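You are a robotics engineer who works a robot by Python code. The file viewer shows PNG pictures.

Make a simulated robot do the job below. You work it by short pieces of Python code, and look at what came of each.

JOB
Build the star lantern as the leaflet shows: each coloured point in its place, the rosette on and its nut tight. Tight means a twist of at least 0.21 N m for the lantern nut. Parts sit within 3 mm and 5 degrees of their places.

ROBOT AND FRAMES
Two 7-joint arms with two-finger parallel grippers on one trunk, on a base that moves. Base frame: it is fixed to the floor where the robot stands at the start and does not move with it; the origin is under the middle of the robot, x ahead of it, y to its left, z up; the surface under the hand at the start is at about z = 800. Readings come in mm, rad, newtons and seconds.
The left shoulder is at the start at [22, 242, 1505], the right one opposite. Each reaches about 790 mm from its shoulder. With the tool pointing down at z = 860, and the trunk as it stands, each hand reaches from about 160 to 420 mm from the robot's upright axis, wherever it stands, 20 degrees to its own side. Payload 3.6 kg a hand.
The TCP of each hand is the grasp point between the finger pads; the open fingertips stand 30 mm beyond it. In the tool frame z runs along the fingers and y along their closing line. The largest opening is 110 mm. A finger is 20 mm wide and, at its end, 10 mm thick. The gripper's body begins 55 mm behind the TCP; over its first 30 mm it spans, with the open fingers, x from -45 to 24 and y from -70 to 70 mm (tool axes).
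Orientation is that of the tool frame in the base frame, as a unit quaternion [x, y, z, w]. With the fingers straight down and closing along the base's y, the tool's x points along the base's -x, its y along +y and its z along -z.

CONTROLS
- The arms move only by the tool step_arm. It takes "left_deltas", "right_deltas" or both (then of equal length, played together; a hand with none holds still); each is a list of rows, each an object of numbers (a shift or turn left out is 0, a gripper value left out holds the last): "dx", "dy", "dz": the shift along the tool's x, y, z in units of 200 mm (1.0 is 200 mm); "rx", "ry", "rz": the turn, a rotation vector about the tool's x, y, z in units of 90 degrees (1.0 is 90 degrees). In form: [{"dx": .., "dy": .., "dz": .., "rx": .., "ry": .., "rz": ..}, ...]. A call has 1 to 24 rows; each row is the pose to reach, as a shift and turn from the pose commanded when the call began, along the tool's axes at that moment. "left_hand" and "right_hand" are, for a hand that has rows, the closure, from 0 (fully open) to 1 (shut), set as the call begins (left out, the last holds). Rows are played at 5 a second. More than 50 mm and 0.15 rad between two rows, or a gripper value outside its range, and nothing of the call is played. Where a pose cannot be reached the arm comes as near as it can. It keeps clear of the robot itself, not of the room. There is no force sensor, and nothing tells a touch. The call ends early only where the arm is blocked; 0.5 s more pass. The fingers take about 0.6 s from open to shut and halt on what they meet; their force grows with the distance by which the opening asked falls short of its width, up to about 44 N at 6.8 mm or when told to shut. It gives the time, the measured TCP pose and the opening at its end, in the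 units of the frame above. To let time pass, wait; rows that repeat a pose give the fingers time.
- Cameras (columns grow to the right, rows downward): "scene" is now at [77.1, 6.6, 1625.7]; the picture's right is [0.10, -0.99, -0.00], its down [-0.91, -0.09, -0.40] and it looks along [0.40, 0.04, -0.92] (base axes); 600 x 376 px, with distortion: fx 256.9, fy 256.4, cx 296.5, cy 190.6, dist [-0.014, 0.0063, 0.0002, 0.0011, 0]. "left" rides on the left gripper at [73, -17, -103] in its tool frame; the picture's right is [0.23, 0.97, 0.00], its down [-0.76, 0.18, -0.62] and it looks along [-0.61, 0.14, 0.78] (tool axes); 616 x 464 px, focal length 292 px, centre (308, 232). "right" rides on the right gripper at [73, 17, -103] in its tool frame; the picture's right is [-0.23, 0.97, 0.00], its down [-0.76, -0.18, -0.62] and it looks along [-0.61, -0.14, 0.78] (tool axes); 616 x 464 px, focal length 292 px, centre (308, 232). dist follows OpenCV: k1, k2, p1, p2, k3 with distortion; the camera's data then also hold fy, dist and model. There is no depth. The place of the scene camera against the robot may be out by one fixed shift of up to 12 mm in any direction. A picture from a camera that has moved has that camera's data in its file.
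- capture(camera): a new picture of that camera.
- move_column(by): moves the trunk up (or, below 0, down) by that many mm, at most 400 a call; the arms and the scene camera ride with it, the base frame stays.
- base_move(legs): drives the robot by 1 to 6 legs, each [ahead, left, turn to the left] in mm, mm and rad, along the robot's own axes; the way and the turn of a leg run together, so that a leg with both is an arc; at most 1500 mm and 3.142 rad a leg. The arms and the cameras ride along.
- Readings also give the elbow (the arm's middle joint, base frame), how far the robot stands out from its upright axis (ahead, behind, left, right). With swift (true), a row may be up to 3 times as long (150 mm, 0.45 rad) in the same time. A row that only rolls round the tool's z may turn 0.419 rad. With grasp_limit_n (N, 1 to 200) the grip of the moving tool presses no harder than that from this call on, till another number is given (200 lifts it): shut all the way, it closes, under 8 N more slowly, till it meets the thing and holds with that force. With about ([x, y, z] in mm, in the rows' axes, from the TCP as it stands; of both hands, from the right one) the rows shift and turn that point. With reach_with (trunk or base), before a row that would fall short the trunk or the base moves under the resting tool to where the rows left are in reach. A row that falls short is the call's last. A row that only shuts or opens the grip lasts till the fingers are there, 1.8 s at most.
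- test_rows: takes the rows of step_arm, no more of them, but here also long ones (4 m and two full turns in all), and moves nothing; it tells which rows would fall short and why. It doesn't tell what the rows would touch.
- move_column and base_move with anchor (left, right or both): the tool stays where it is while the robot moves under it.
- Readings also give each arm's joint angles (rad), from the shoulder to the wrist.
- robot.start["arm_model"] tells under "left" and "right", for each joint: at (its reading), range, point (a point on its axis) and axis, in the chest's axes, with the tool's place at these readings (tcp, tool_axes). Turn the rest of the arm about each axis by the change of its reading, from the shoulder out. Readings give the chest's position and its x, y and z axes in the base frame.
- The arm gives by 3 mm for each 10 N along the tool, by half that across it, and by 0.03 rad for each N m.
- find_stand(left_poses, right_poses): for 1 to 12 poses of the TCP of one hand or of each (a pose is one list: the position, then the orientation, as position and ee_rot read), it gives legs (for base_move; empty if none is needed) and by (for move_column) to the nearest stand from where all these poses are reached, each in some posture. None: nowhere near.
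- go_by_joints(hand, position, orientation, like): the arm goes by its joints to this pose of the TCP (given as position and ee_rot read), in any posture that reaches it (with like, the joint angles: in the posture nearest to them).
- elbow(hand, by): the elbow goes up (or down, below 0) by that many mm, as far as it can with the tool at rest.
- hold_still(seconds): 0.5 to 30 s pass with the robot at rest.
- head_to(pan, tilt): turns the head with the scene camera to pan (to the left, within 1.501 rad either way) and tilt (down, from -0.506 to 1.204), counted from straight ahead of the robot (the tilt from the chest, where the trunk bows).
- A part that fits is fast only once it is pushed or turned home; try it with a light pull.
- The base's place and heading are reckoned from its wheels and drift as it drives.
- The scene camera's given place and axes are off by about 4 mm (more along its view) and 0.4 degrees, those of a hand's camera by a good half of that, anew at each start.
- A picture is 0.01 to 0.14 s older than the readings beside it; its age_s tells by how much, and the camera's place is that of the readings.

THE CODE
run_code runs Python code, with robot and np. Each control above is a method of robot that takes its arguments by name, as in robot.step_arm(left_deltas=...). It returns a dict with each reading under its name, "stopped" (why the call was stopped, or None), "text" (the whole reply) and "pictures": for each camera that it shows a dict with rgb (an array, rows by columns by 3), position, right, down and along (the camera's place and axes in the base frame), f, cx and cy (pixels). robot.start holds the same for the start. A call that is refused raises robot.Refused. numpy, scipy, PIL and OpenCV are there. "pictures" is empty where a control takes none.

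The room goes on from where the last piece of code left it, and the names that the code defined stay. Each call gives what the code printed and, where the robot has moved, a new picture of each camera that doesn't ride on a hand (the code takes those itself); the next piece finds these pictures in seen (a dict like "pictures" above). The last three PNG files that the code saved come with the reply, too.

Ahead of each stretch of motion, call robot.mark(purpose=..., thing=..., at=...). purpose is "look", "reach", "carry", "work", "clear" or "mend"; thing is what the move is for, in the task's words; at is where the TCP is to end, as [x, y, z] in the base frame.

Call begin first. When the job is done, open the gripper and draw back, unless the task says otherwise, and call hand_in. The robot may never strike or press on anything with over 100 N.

Request:
begin()

```text
The code runs in /workdir/runs/start0.
t: 0.0
left_position: [411.3, 203.7, 1105.8]
left_ee_rot: [-0.001, 1.0, 0.0, 0.001]
left_gripper_width: 109.7
left_joint angles: [0.276, -0.077, -0.049, 1.684, 0.97, -2.566, 1.079]
left_elbow: [131.1, 215.9, 1213.2]
right_position: [382.6, -152.5, 1063.4]
right_ee_rot: [0.0, 1.0, 0.0, 0.0]
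right_gripper_width: 109.9
right_joint angles: [1.14, 0.571, -1.812, 1.658, -2.4, 1.363, -2.299]
right_elbow: [271.6, -387.9, 1383.8]
trunk travel left (down, up): [-618.0, 145.0]
robot x, y, heading: [5.7, 0.7, -0.0]
stands out: [469.0, 274.0, 299.0, 457.0]
chest position: [2.1, 0.3, 1504.9]
chest axes: [[1.0, 0.0, -0.0055], [0.0, 1.0, 0.0], [0.0055, 0.0, 1.0]]
head pan, tilt: [0.103, 1.157]
at 0 s; pictures: scene
```

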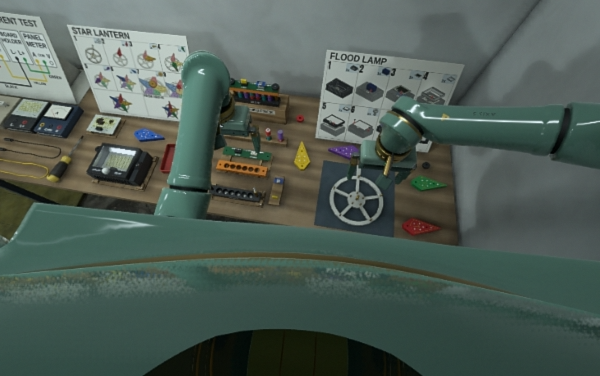

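```python
from PIL import Image
import cv2, json
print(robot.start.keys())
for k,v in robot.start.items():
    if k not in('pictures','text','arm_model'): print(k,v)
print(robot.start['arm_model'])
def save(p,name,s=1,box=None):
    im=Image.fromarray(p['rgb'])
    if box: im=im.crop(box)
    if s!=1: im=im.resize((int(im.width*s),int(im.height*s)),Image.BICUBIC)
    im.save(name)
P={}
for c in ['scene','left','right']:
    r=robot.capture(camera=c)
    P[c]=r['pictures'][c]
    print({k:v for k,v in P[c].items() if k!='rgb'})
save(P['scene'],'s.png',3);save(P['left'],'l.png',2);save(P['right'],'r.png',2)
```

```text
dict_keys(['stopped', 'text', 't', 'left_position', 'left_ee_rot', 'left_gripper_width', 'left_joint angles', 'left_elbow', 'right_position', 'right_ee_rot', 'right_gripper_width', 'right_joint angles', 'right_elbow', 'trunk travel left (down, up)', 'robot x, y, heading', 'stands out', 'chest position', 'chest axes', 'head pan, tilt', 'pictures', 'arm_model'])
stopped None
t 0.0
left_position [411.3, 203.7, 1105.8]
left_ee_rot [-0.001, 1.0, 0.0, 0.001]
left_gripper_width 109.7
left_joint angles [0.276, -0.077, -0.049, 1.684, 0.97, -2.566, 1.079]
left_elbow [131.1, 215.9, 1213.2]
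right_position [382.6, -152.5, 1063.4]
right_ee_rot [0.0, 1.0, 0.0, 0.0]
right_gripper_width 109.9
right_joint angles [1.14, 0.571, -1.812, 1.658, -2.4, 1.363, -2.299]
right_elbow [271.6, -387.9, 1383.8]
trunk travel left (down, up) [-618.0, 145.0]
robot x, y, heading [5.7, 0.7, -0.0]
stands out [469.0, 274.0, 299.0, 457.0]
chest position [2.1, 0.3, 1504.9]
chest axes [[1.0, 0.0, -0.0055], [0.0, 1.0, 0.0], [0.0055, 0.0, 1.0]]
head pan, tilt [0.103, 1.157]
{'left': {'at': [0.27629, -0.0761, -0.04835, 1.68477, 0.97093, -2.56528, 1.07826], 'range': [[-1.15192, 2.96706], [-0.40143, 2.56563], [-2.56563, 2.56563], [0.03491, 2.51327], [-2.86234, 2.86234], [-2.86234, 2.86234], [-3.00197, 3.00197]], 'point': [[19.4, 173.7, 0.2], [19.4, 241.8, 0.2], [44.9, 234.7, -89.5], [132.4, 216.7, -291.0], [228.5, 210.7, -282.5], [409.2, 203.0, -207.4], [409.5, 203.0, -262.4]], 'axis': [[0.0, -1.0, 0.0], [0.962, 0.0, 0.2731], [-0.2723, 0.076, 0.9592], [-0.0672, -0.9959, 0.0598], [-0.9227, 0.0392, -0.3836], [-0.7657, -0.4093, 0.4961], [-0.0054, 0.0002, 1.0]], 'slides': [False, False, False, False, False, False, False], 'tcp': [410.2, 203.0, -397.4], 'tool_axes': [[-1.0, 0.0, -0.0054], [0.0, 1.0, -0.0002], [0.0054, -0.0002, -1.0]]}, 'right': {'at': [1.14022, 0.5709, -1.81218, 1.65859, -2.3993, 1.36258, -2.2979], 'range': [[-1.15192, 2.96706], [-0.40143, 2.56563], [-2.56563, 2.56563], [0.03491, 2.51327], [-2.86234, 2.86234], [-2.86234, 2.86234], [-3.00197, 3.00197]], 'point': [[19.4, -173.6, 0.3], [19.4, -241.6, 0.3], [91.0, -292.2, -32.6], [269.0, -386.5, -121.9], [320.7, -320.7, -170.5], [381.1, -152.0, -249.5], [381.4, -152.0, -304.5]], 'axis': [[0.0, -1.0, 0.0], [-0.4171, 0.0, -0.9089], [0.7647, -0.5405, -0.3509], [0.5224, 0.2012, 0.8286], [0.3087, 0.8612, -0.4037], [-0.6443, 0.5756, -0.5036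], [0.0052, -0.0001, -1.0]], 'slides': [False, False, False, False, False, False, False], 'tcp': [382.1, -152.1, -439.5], 'tool_axes': [[-1.0, 0.0002, -0.0052], [0.0002, 1.0, -0.0001], [0.0052, -0.0001, -1.0]]}}
{'position': array([  77.1,    6.6, 1625.7]), 'right': array([ 1.025e-01, -9.947e-01, -1.000e-04]), 'down': array([-0.9107, -0.0938, -0.4022]), 'along': array([ 0.4001,  0.0413, -0.9155]), 'f': 256.9, 'cx': 296.5, 'cy': 190.6, 'fy': 256.4, 'dist': array([-0.014 ,  0.0063,  0.0002,  0.0011,  0.    ]), 'model': 'radial', 'age_s': 0.04}
{'position': array([ 338.7,  186. , 1210.1]), 'right': array([-2.268e-01,  9.739e-01, -6.000e-04]), 'down': array([0.7619, 0.1777, 0.6228]), 'along': array([ 0.6067,  0.1408, -0.7824]), 'f': 291.6, 'cx': 308.0, 'cy': 232.0, 'age_s': 0.031}
{'position': array([ 309.5, -136.2, 1166.6]), 'right': array([ 0.2281,  0.9736, -0.0017]), 'down': array([ 0.7627, -0.1775,  0.622 ]), 'along': array([ 0.6053, -0.1431, -0.7831]), 'f': 291.6, 'cx': 308.0, 'cy': 232.0, 'age_s': 0.03}
at 0 s; pictures: s.png, l.png, r.png
```

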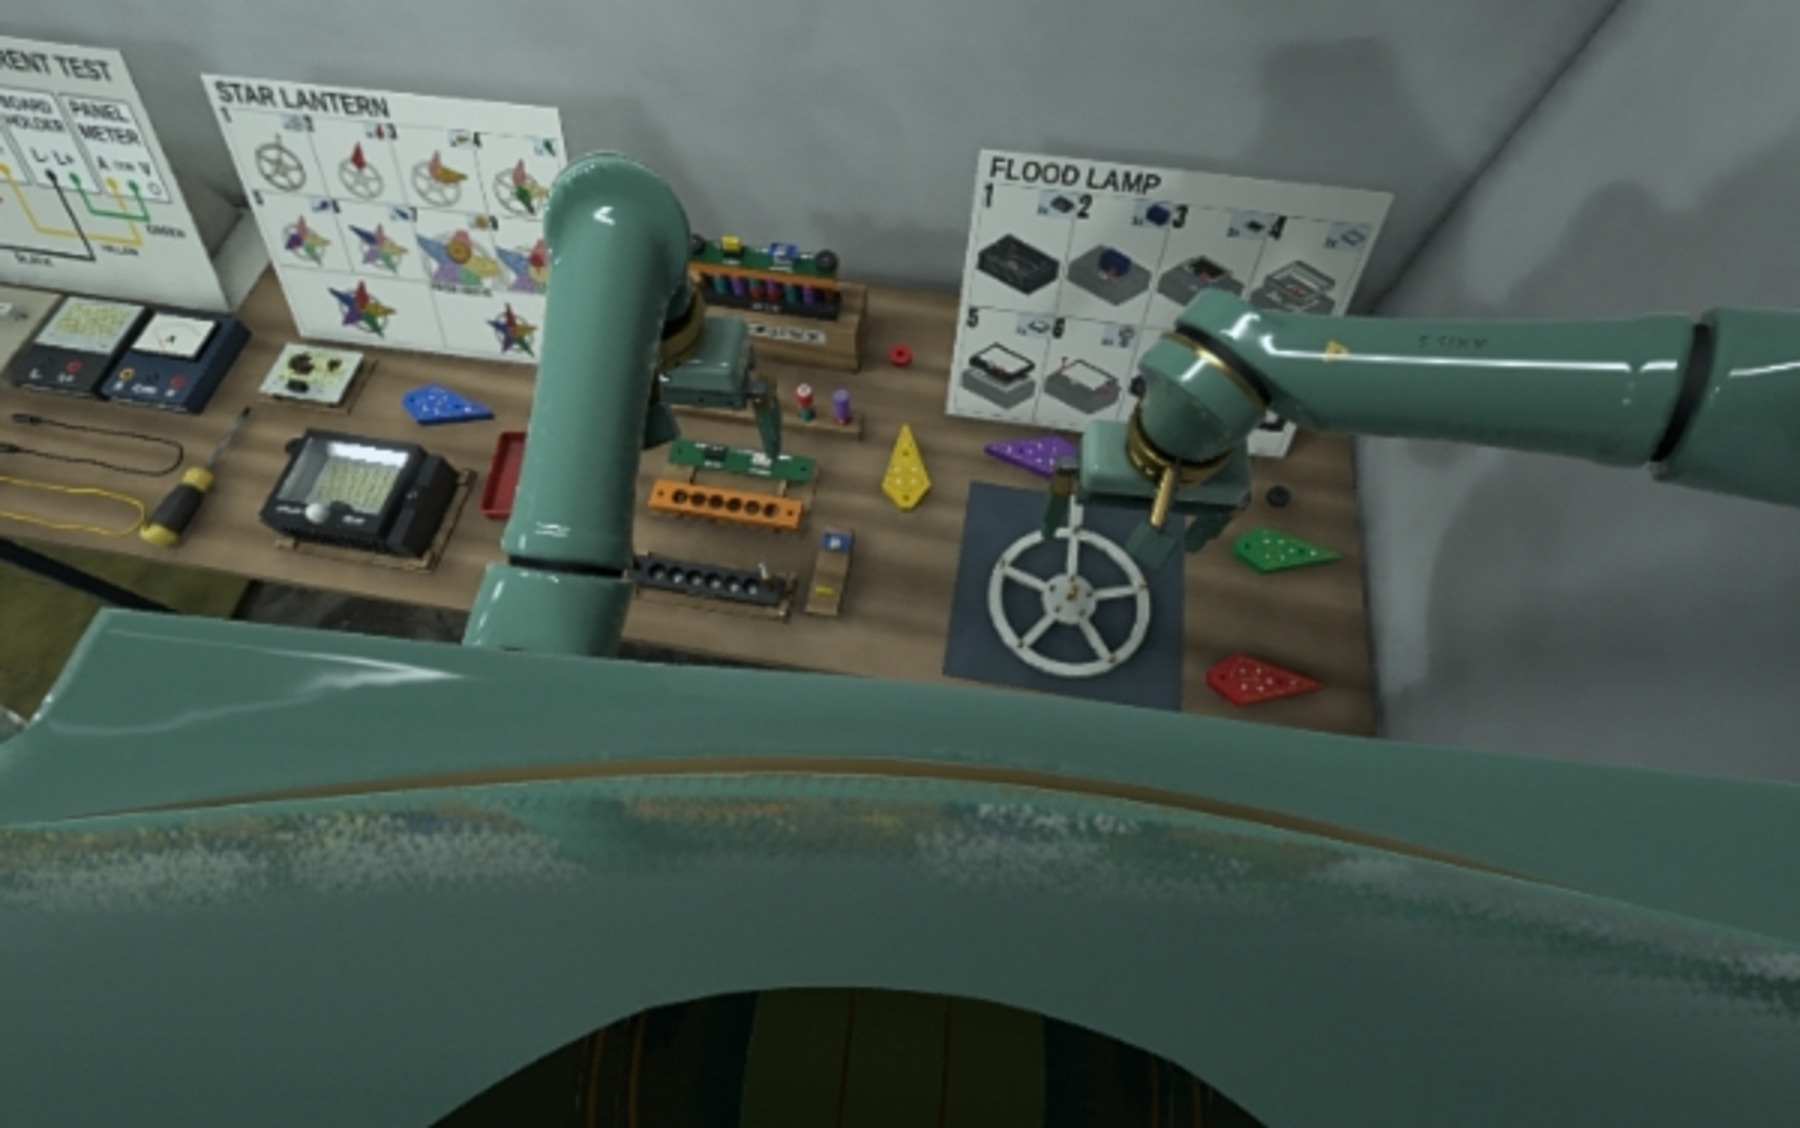

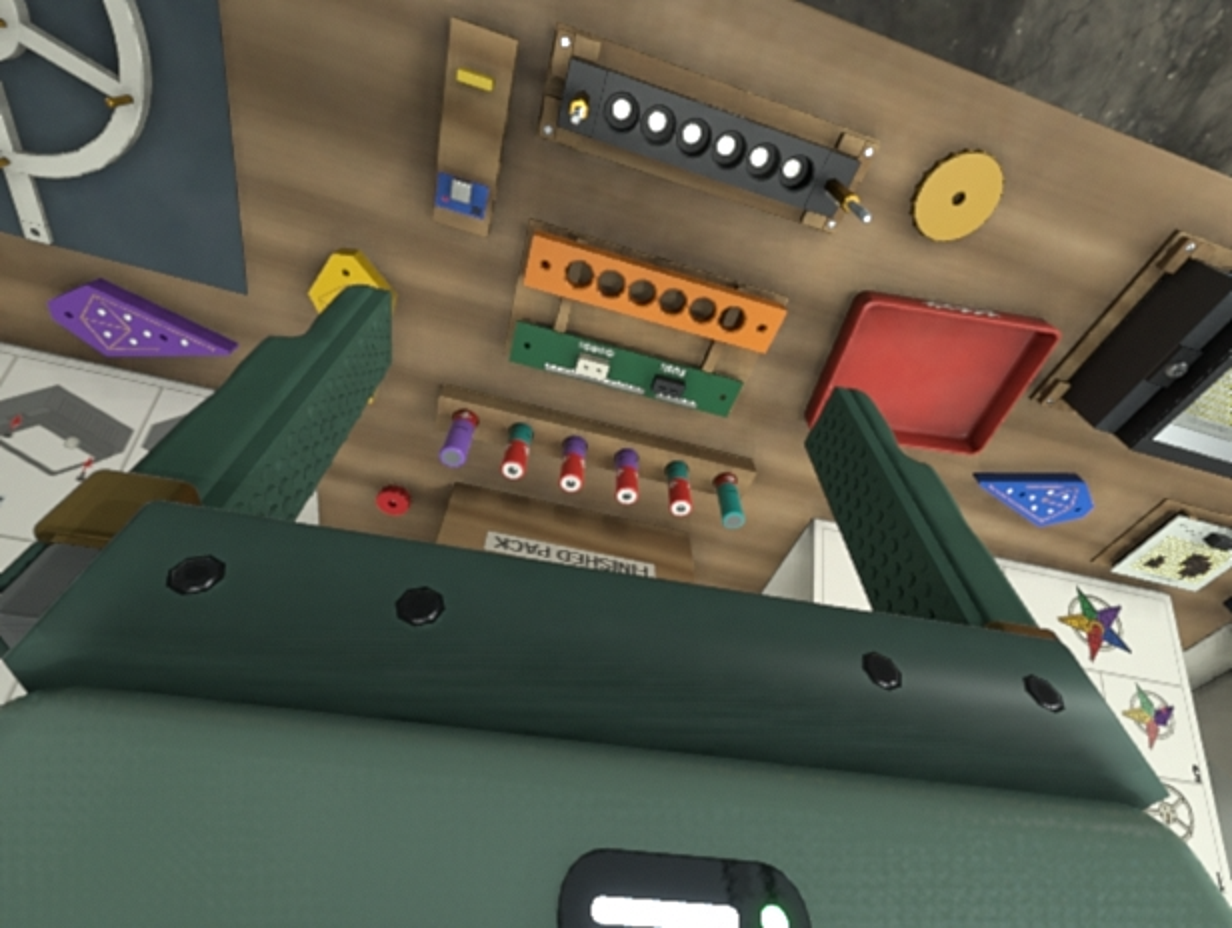

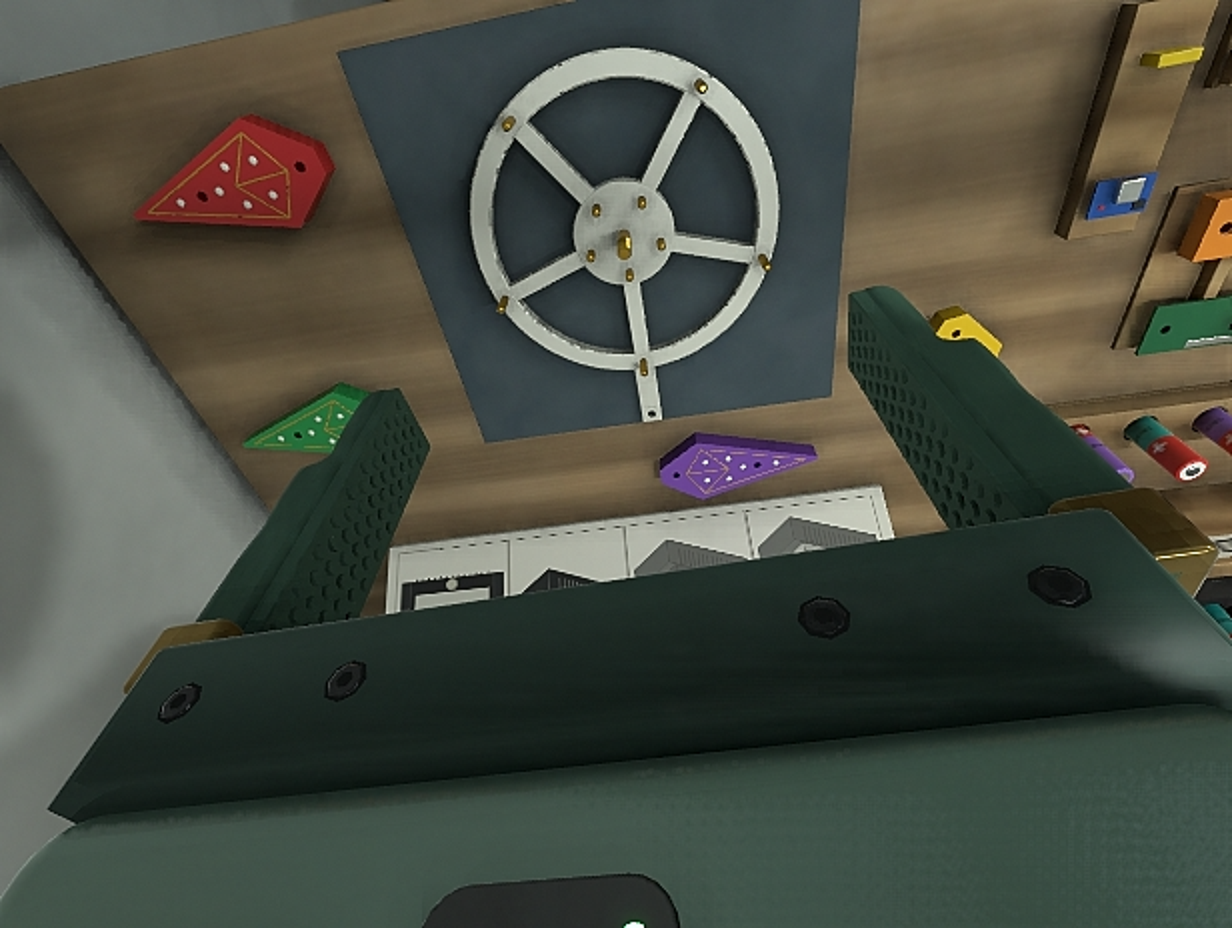

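```python
acc=np.zeros((376,600,3))
for i in range(8):
    acc+=robot.capture(camera='scene')['pictures']['scene']['rgb']
S0=dict(P['scene']);S0['rgb']=(acc/8).astype(np.uint8)
save(S0,'s.png',10,(60,15,200,130))
save(P['left'],'l.png',6,(500,260,616,464))
save(P['right'],'r.png',4,(200,0,440,260))
```

```text
at 0 s; pictures: s.png, l.png, r.png
```

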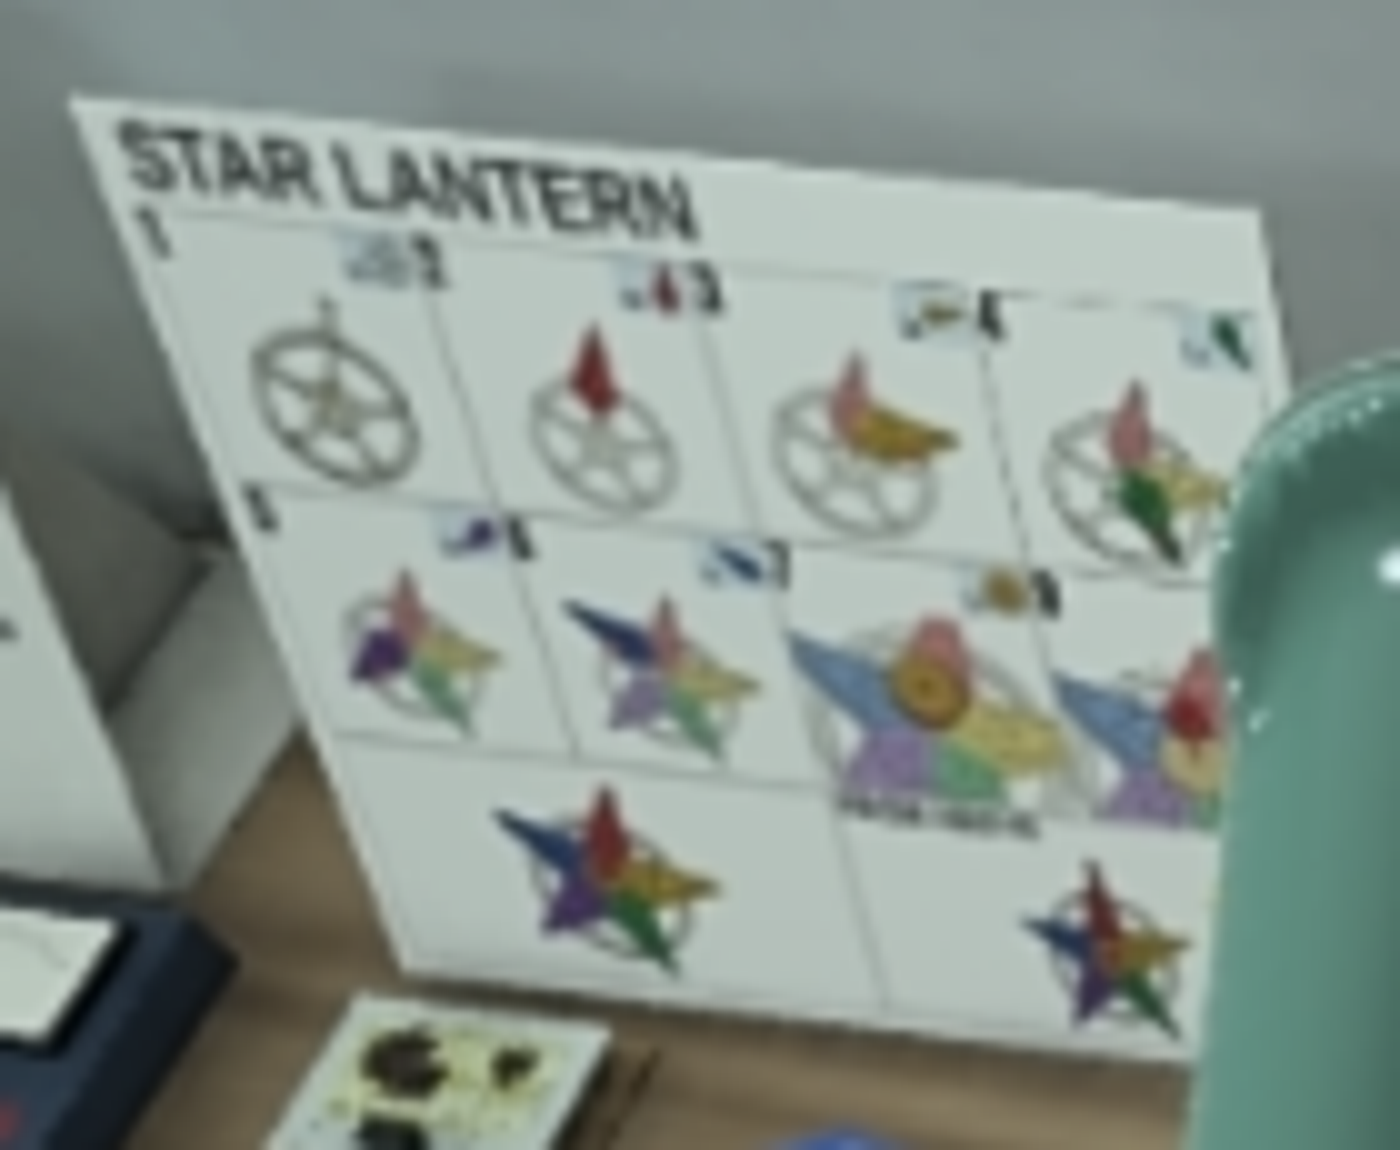

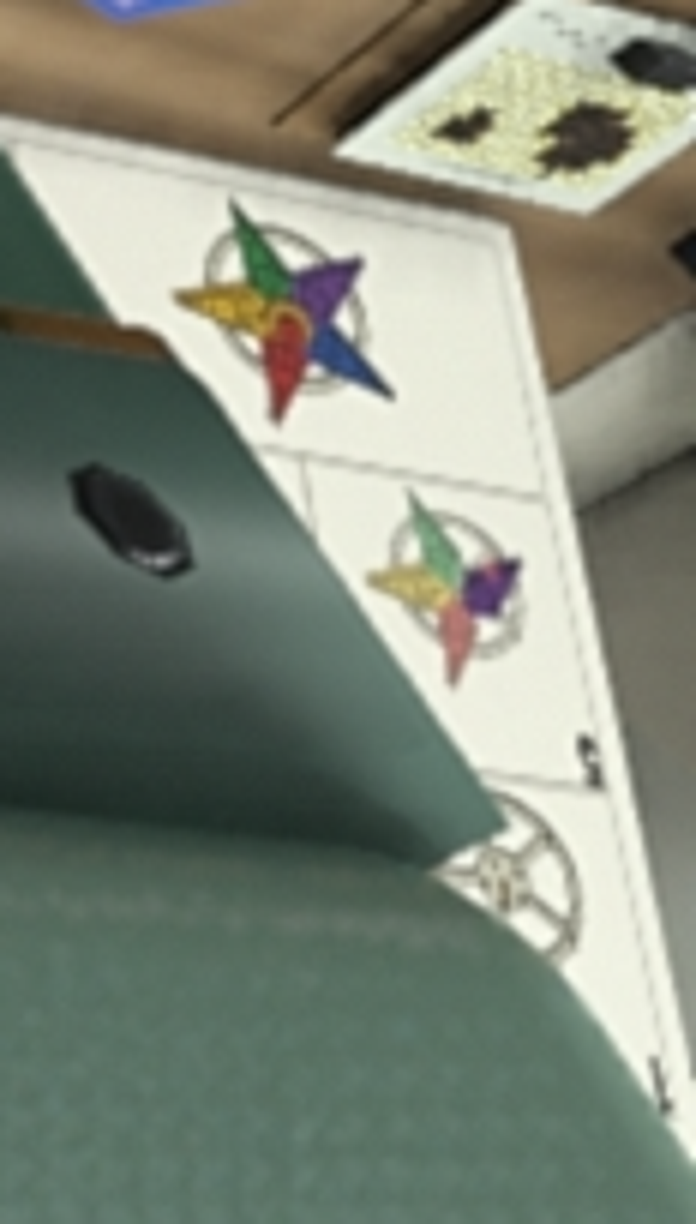

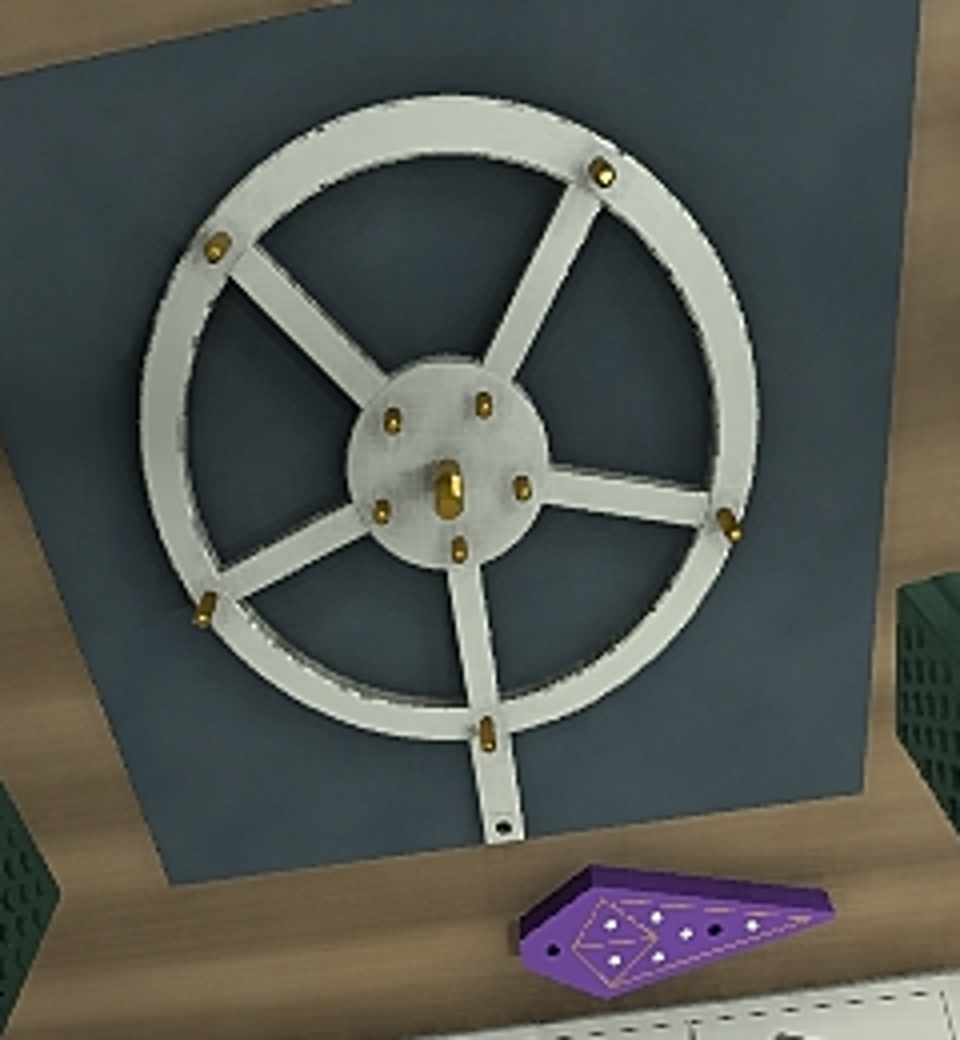

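```python
from scipy.spatial.transform import Rotation as Rot
def proj(p,X):
    X=np.asarray(X,float); d=X-p['position']
    z=d@p['along']; x=d@p['right']/z; y=d@p['down']/z
    if 'dist' in p:
        k1,k2,p1,p2,k3=p['dist']; r2=x*x+y*y; g=1+k1*r2+k2*r2*r2+k3*r2**3
        x,y=x*g+2*p1*x*y+p2*(r2+2*x*x), y*g+p1*(r2+2*y*y)+2*p2*x*y
    return np.stack([p['cx']+p['f']*x,p['cy']+p.get('fy',p['f'])*y],-1)
def ray(p,uv):
    x=(uv[0]-p['cx'])/p['f']; y=(uv[1]-p['cy'])/p.get('fy',p['f'])
    if 'dist' in p:
        x,y=cv2.undistortPoints(np.array([[[x,y]]],float),np.eye(3),np.array(p['dist']))[0,0]
    d=p['along']+x*p['right']+y*p['down']; return d/np.linalg.norm(d)
def bp(p,uv,z):
    d=ray(p,uv); return p['position']+d*(z-p['position'][2])/d[2]
def tri(obs):
    A=np.zeros((3,3));b=np.zeros(3)
    for p,uv in obs:
        d=ray(p,uv);M=np.eye(3)-np.outer(d,d);A+=M;b+=M@p['position']
    X=np.linalg.solve(A,b)
    return X,[np.round(proj(p,X)-uv,1) for p,uv in obs]
def top(p,x0,x1,y0,y1,z,s=2,grid=50,name=None):
    # up=+x, left=+y
    xs=x1-np.arange(int((x1-x0)*s))/s; ys=y1-np.arange(int((y1-y0)*s))/s
    Y,X=np.meshgrid(ys,xs); W=np.stack([X,Y,np.full_like(X,z)],-1)
    uv=proj(p,W).astype(np.float32)
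    im=cv2.remap(p['rgb'],uv[...,0],uv[...,1],cv2.INTER_CUBIC)
    im[((W-p['position'])@p['along'])<=0]=0
    if grid:
        o=im.copy()
        for x in np.arange(np.ceil(x0/grid)*grid,x1,grid):
            r=int(round((x1-x)*s)); cv2.line(o,(0,r),(im.shape[1],r),(0,255,255),1)
        for y in np.arange(np.ceil(y0/grid)*grid,y1,grid):
            c=int(round((y1-y)*s)); cv2.line(o,(c,0),(c,im.shape[0]),(0,255,255),1)
        im=cv2.addWeighted(im,.7,o,.3,0)
        for x in np.arange(np.ceil(x0/grid)*grid,x1,grid):
            cv2.putText(im,str(int(x)),(2,int((x1-x)*s)-2),0,.45,(255,255,0),1)
        for y in np.arange(np.ceil(y0/grid)*grid,y1,grid):
            cv2.putText(im,str(int(y)),(int((y1-y)*s)+2,12),0,.45,(255,255,0),1)
    if name: Image.fromarray(im).save(name)
    return im
top(S0,200,750,-550,750,800,1.4,name='s.png')
top(P['left'],200,750,-300,700,800,1.6,name='l.png')
top(P['right'],200,700,-550,200,800,2,name='r.png');
```

```text
at 0 s; pictures: s.png, l.png, r.png
```

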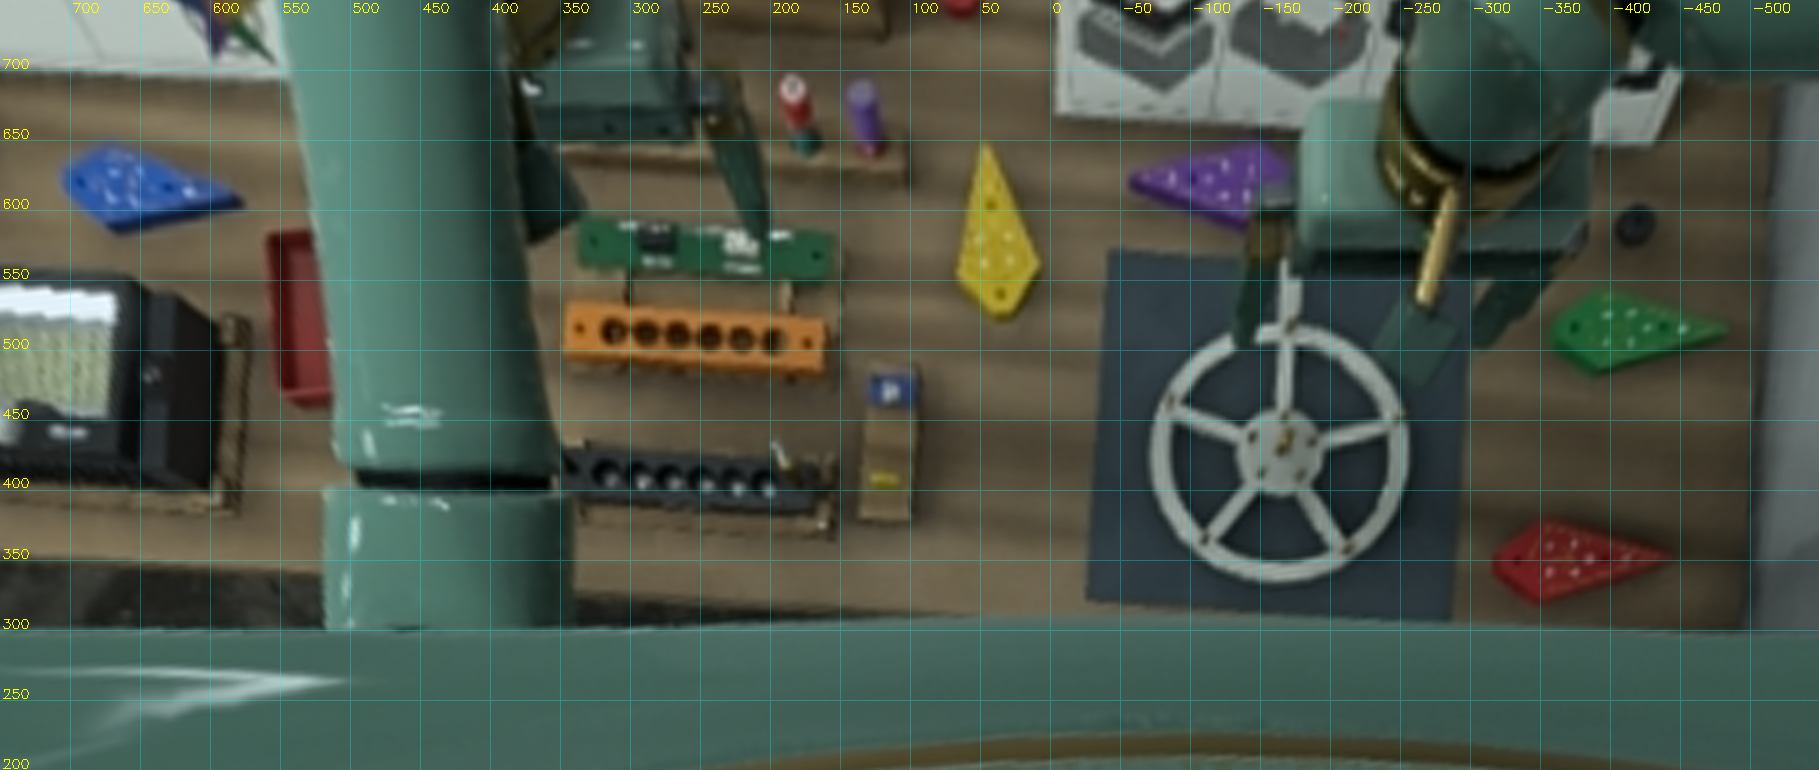

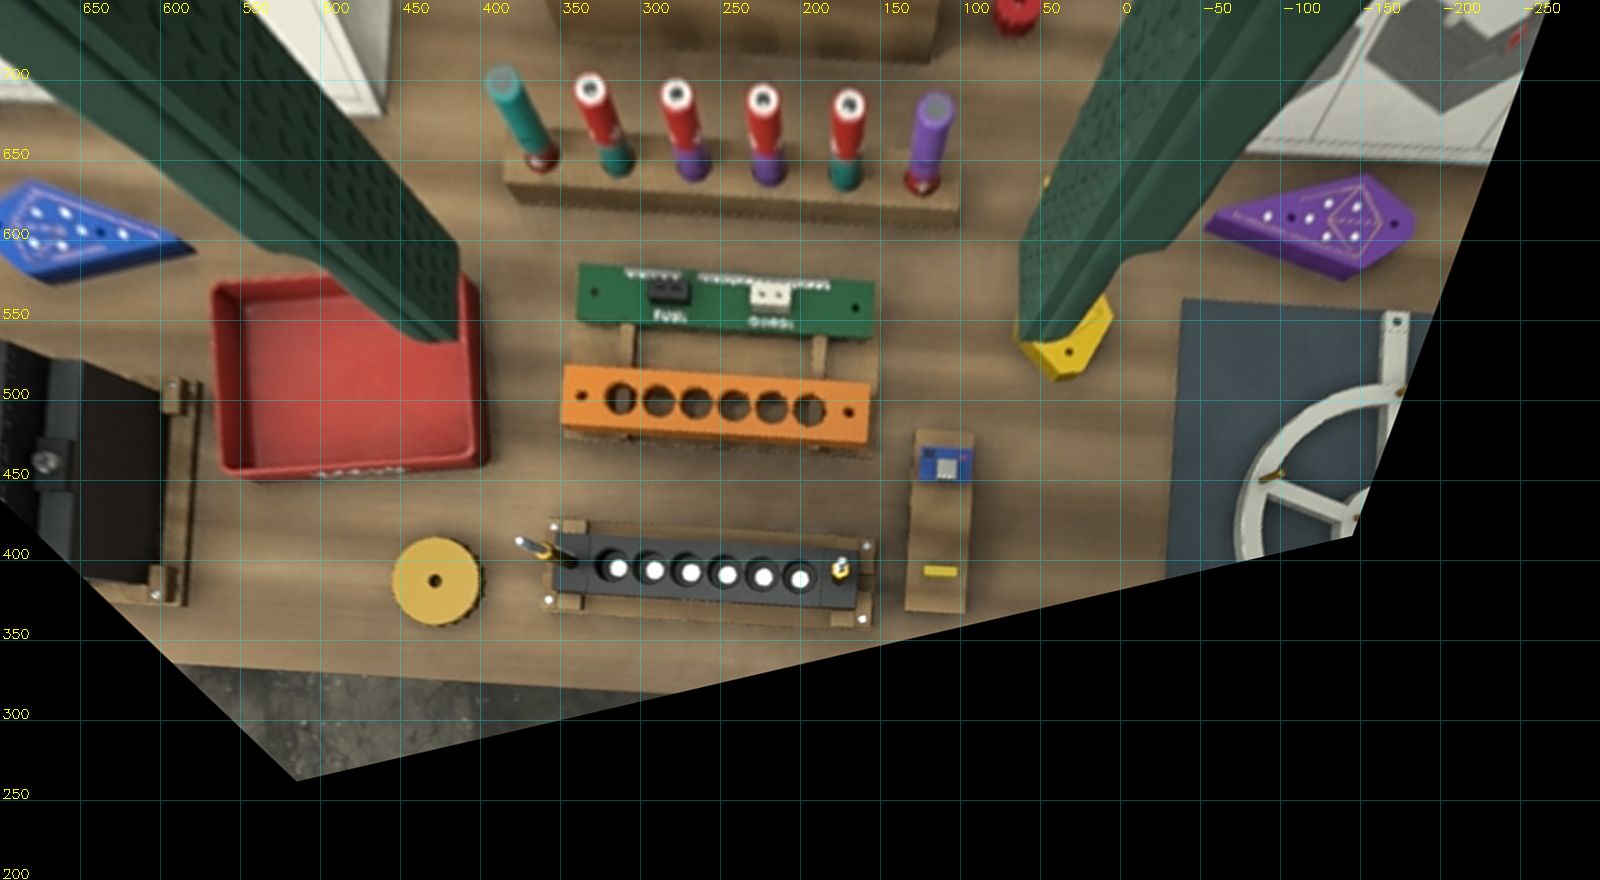

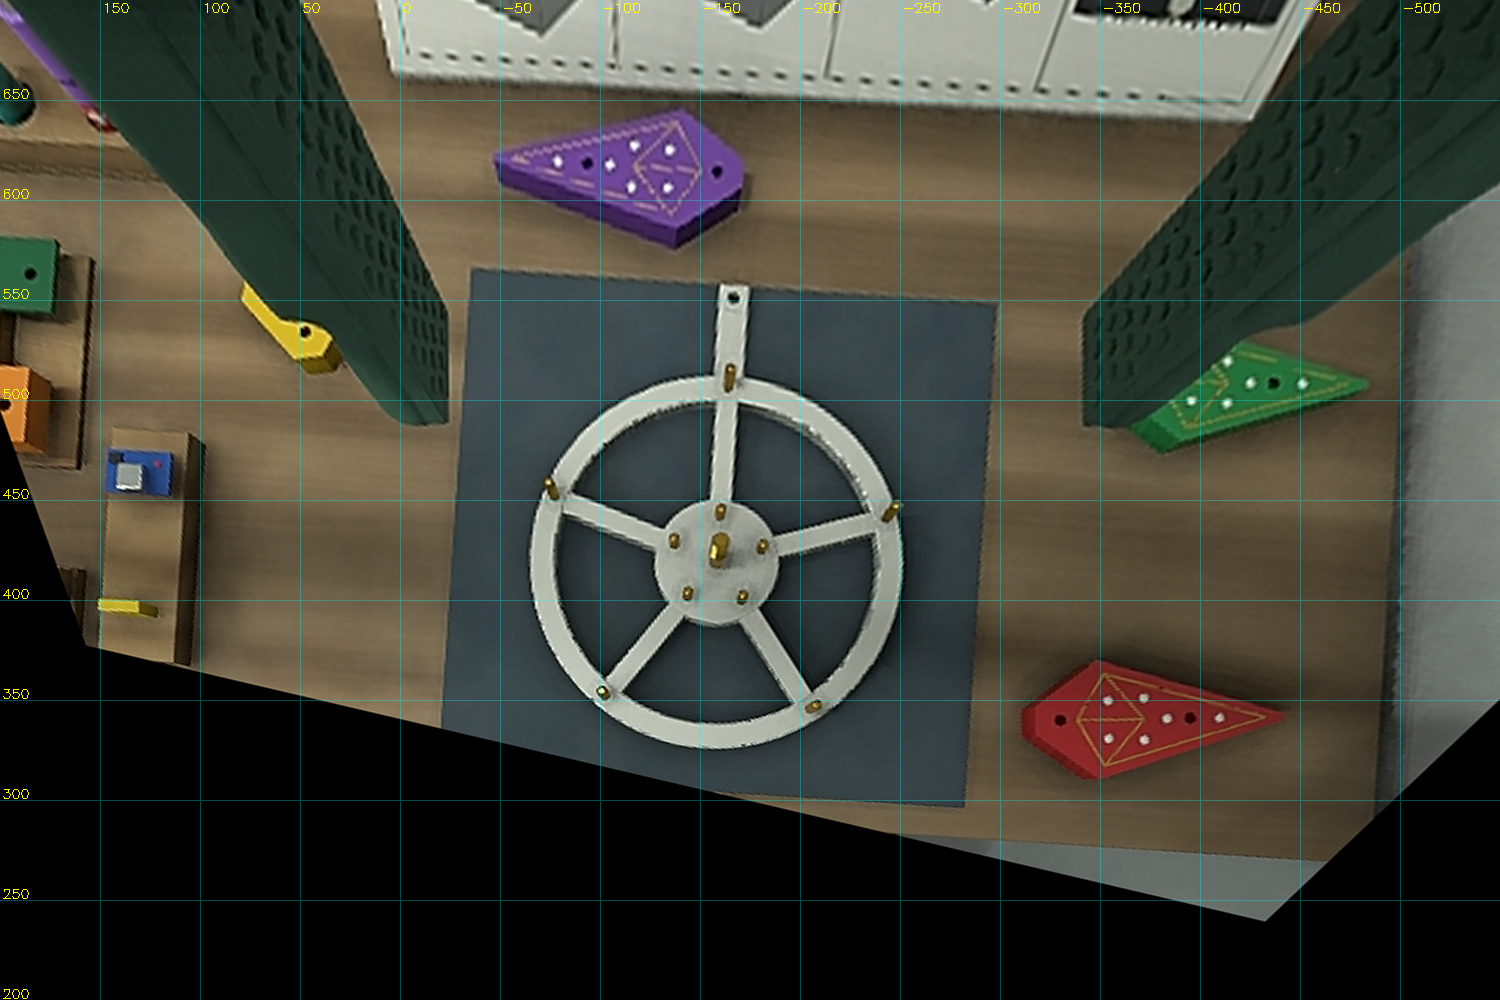

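```python
def Rdown(psi,pitch=0):
    R0=np.array([[-1,0,0],[0,1,0],[0,0,-1.]])
    return Rot.from_euler('z',psi,degrees=True).as_matrix()@Rot.from_euler('y',-pitch,degrees=True).as_matrix()@R0
def pose(p,psi,pitch=0): return [float(v) for v in p]+[float(v) for v in Rot.from_matrix(Rdown(psi,pitch)).as_quat()]
def fs(**k):
    r=robot.find_stand(**k); return r['text']
print('red', fs(right_poses=[pose([340,-360,835],-90),pose([470,-162,845],-4)]))
print('yel', fs(right_poses=[pose([560,42,835],5),pose([432,-208,845],-76)]))
print('grn', fs(right_poses=[pose([507,-395,835],-90),pose([375,-186,845],-148)]))
print('grn2', fs(right_poses=[pose([507,-395,835],90),pose([375,-186,845],32)]))
print('pur', fs(right_poses=[pose([605,-125,835],-93),pose([380,-125,845],-40)]))
print('allR', fs(right_poses=[pose([340,-360,835],-90),pose([470,-162,845],-4),pose([560,42,835],5),pose([432,-208,845],-76),pose([507,-395,835],90),pose([375,-186,845],32),pose([605,-125,835],-93),pose([380,-125,845],-40)]))
print('blue', fs(left_poses=[pose([595,645,835],-95)]))
print('blue', fs(left_poses=[pose([595,645,835],85)]))
print('ros', fs(left_poses=[pose([388,428,835],0),pose([419,-158,850],-45)]))
print('nut', fs(left_poses=[pose([735,65,835],0)]))
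print('nut', fs(right_poses=[pose([735,65,835],0)]))
# wall corner
for uv in [(1370/3,312/3),(1500/3,140/3),(1620/3,5/3)]:
    d=ray(S0,uv); 
    for x in (760,800,850): print(np.round(S0['position']+d*(x-S0['position'][0])/d[0]),end=' ')
    print()
for uv in [(870/3,283/3),(960/3,290/3),(1350/3,440/3),(1380/3,730/3),(1400/3,330/3),(240/3,270/3)]:
    print(np.round(bp(S0,uv,800)))
save(S0,'s.png',6,(380,0,600,290))
```

```text
red legs: []
by: -300.0
yel legs: [[75.0, 0.0, 0.0]]
by: -400.0
grn legs: []
by: -400.0
grn2 legs: []
by: -400.0
pur legs: []
by: -500.0
allR legs: [[75.0, 0.0, 0.0], [0.0, 0.0, 0.262]]
by: -300.0
blue legs: [[150.0, 75.0, 0.0]]
by: -400.0
blue legs: [[150.0, 75.0, 0.0]]
by: -400.0
ros legs: [[150.0, -75.0, 0.0]]
by: -200.0
nut legs: [[225.0, -75.0, 0.0]]
by: -300.0
nut legs: [[150.0, 75.0, 0.0], [0.0, 0.0, 0.262]]
by: -400.0
[ 760. -478.  938.] [ 800. -507.  897.] [ 850. -542.  847.] 
[ 760. -471. 1154.] [ 800. -499. 1126.] [ 850. -534. 1092.] 
[ 760. -480. 1266.] [ 800. -508. 1245.] [ 850. -544. 1219.] 
[877. 117. 800.]
[877. -10. 800.]
[ 680. -519.  800.]
[ 307. -500.  800.]
[ 869. -611.  800.]
[ 813. 1018.  800.]
at 0 s; pictures: scene, s.png
```

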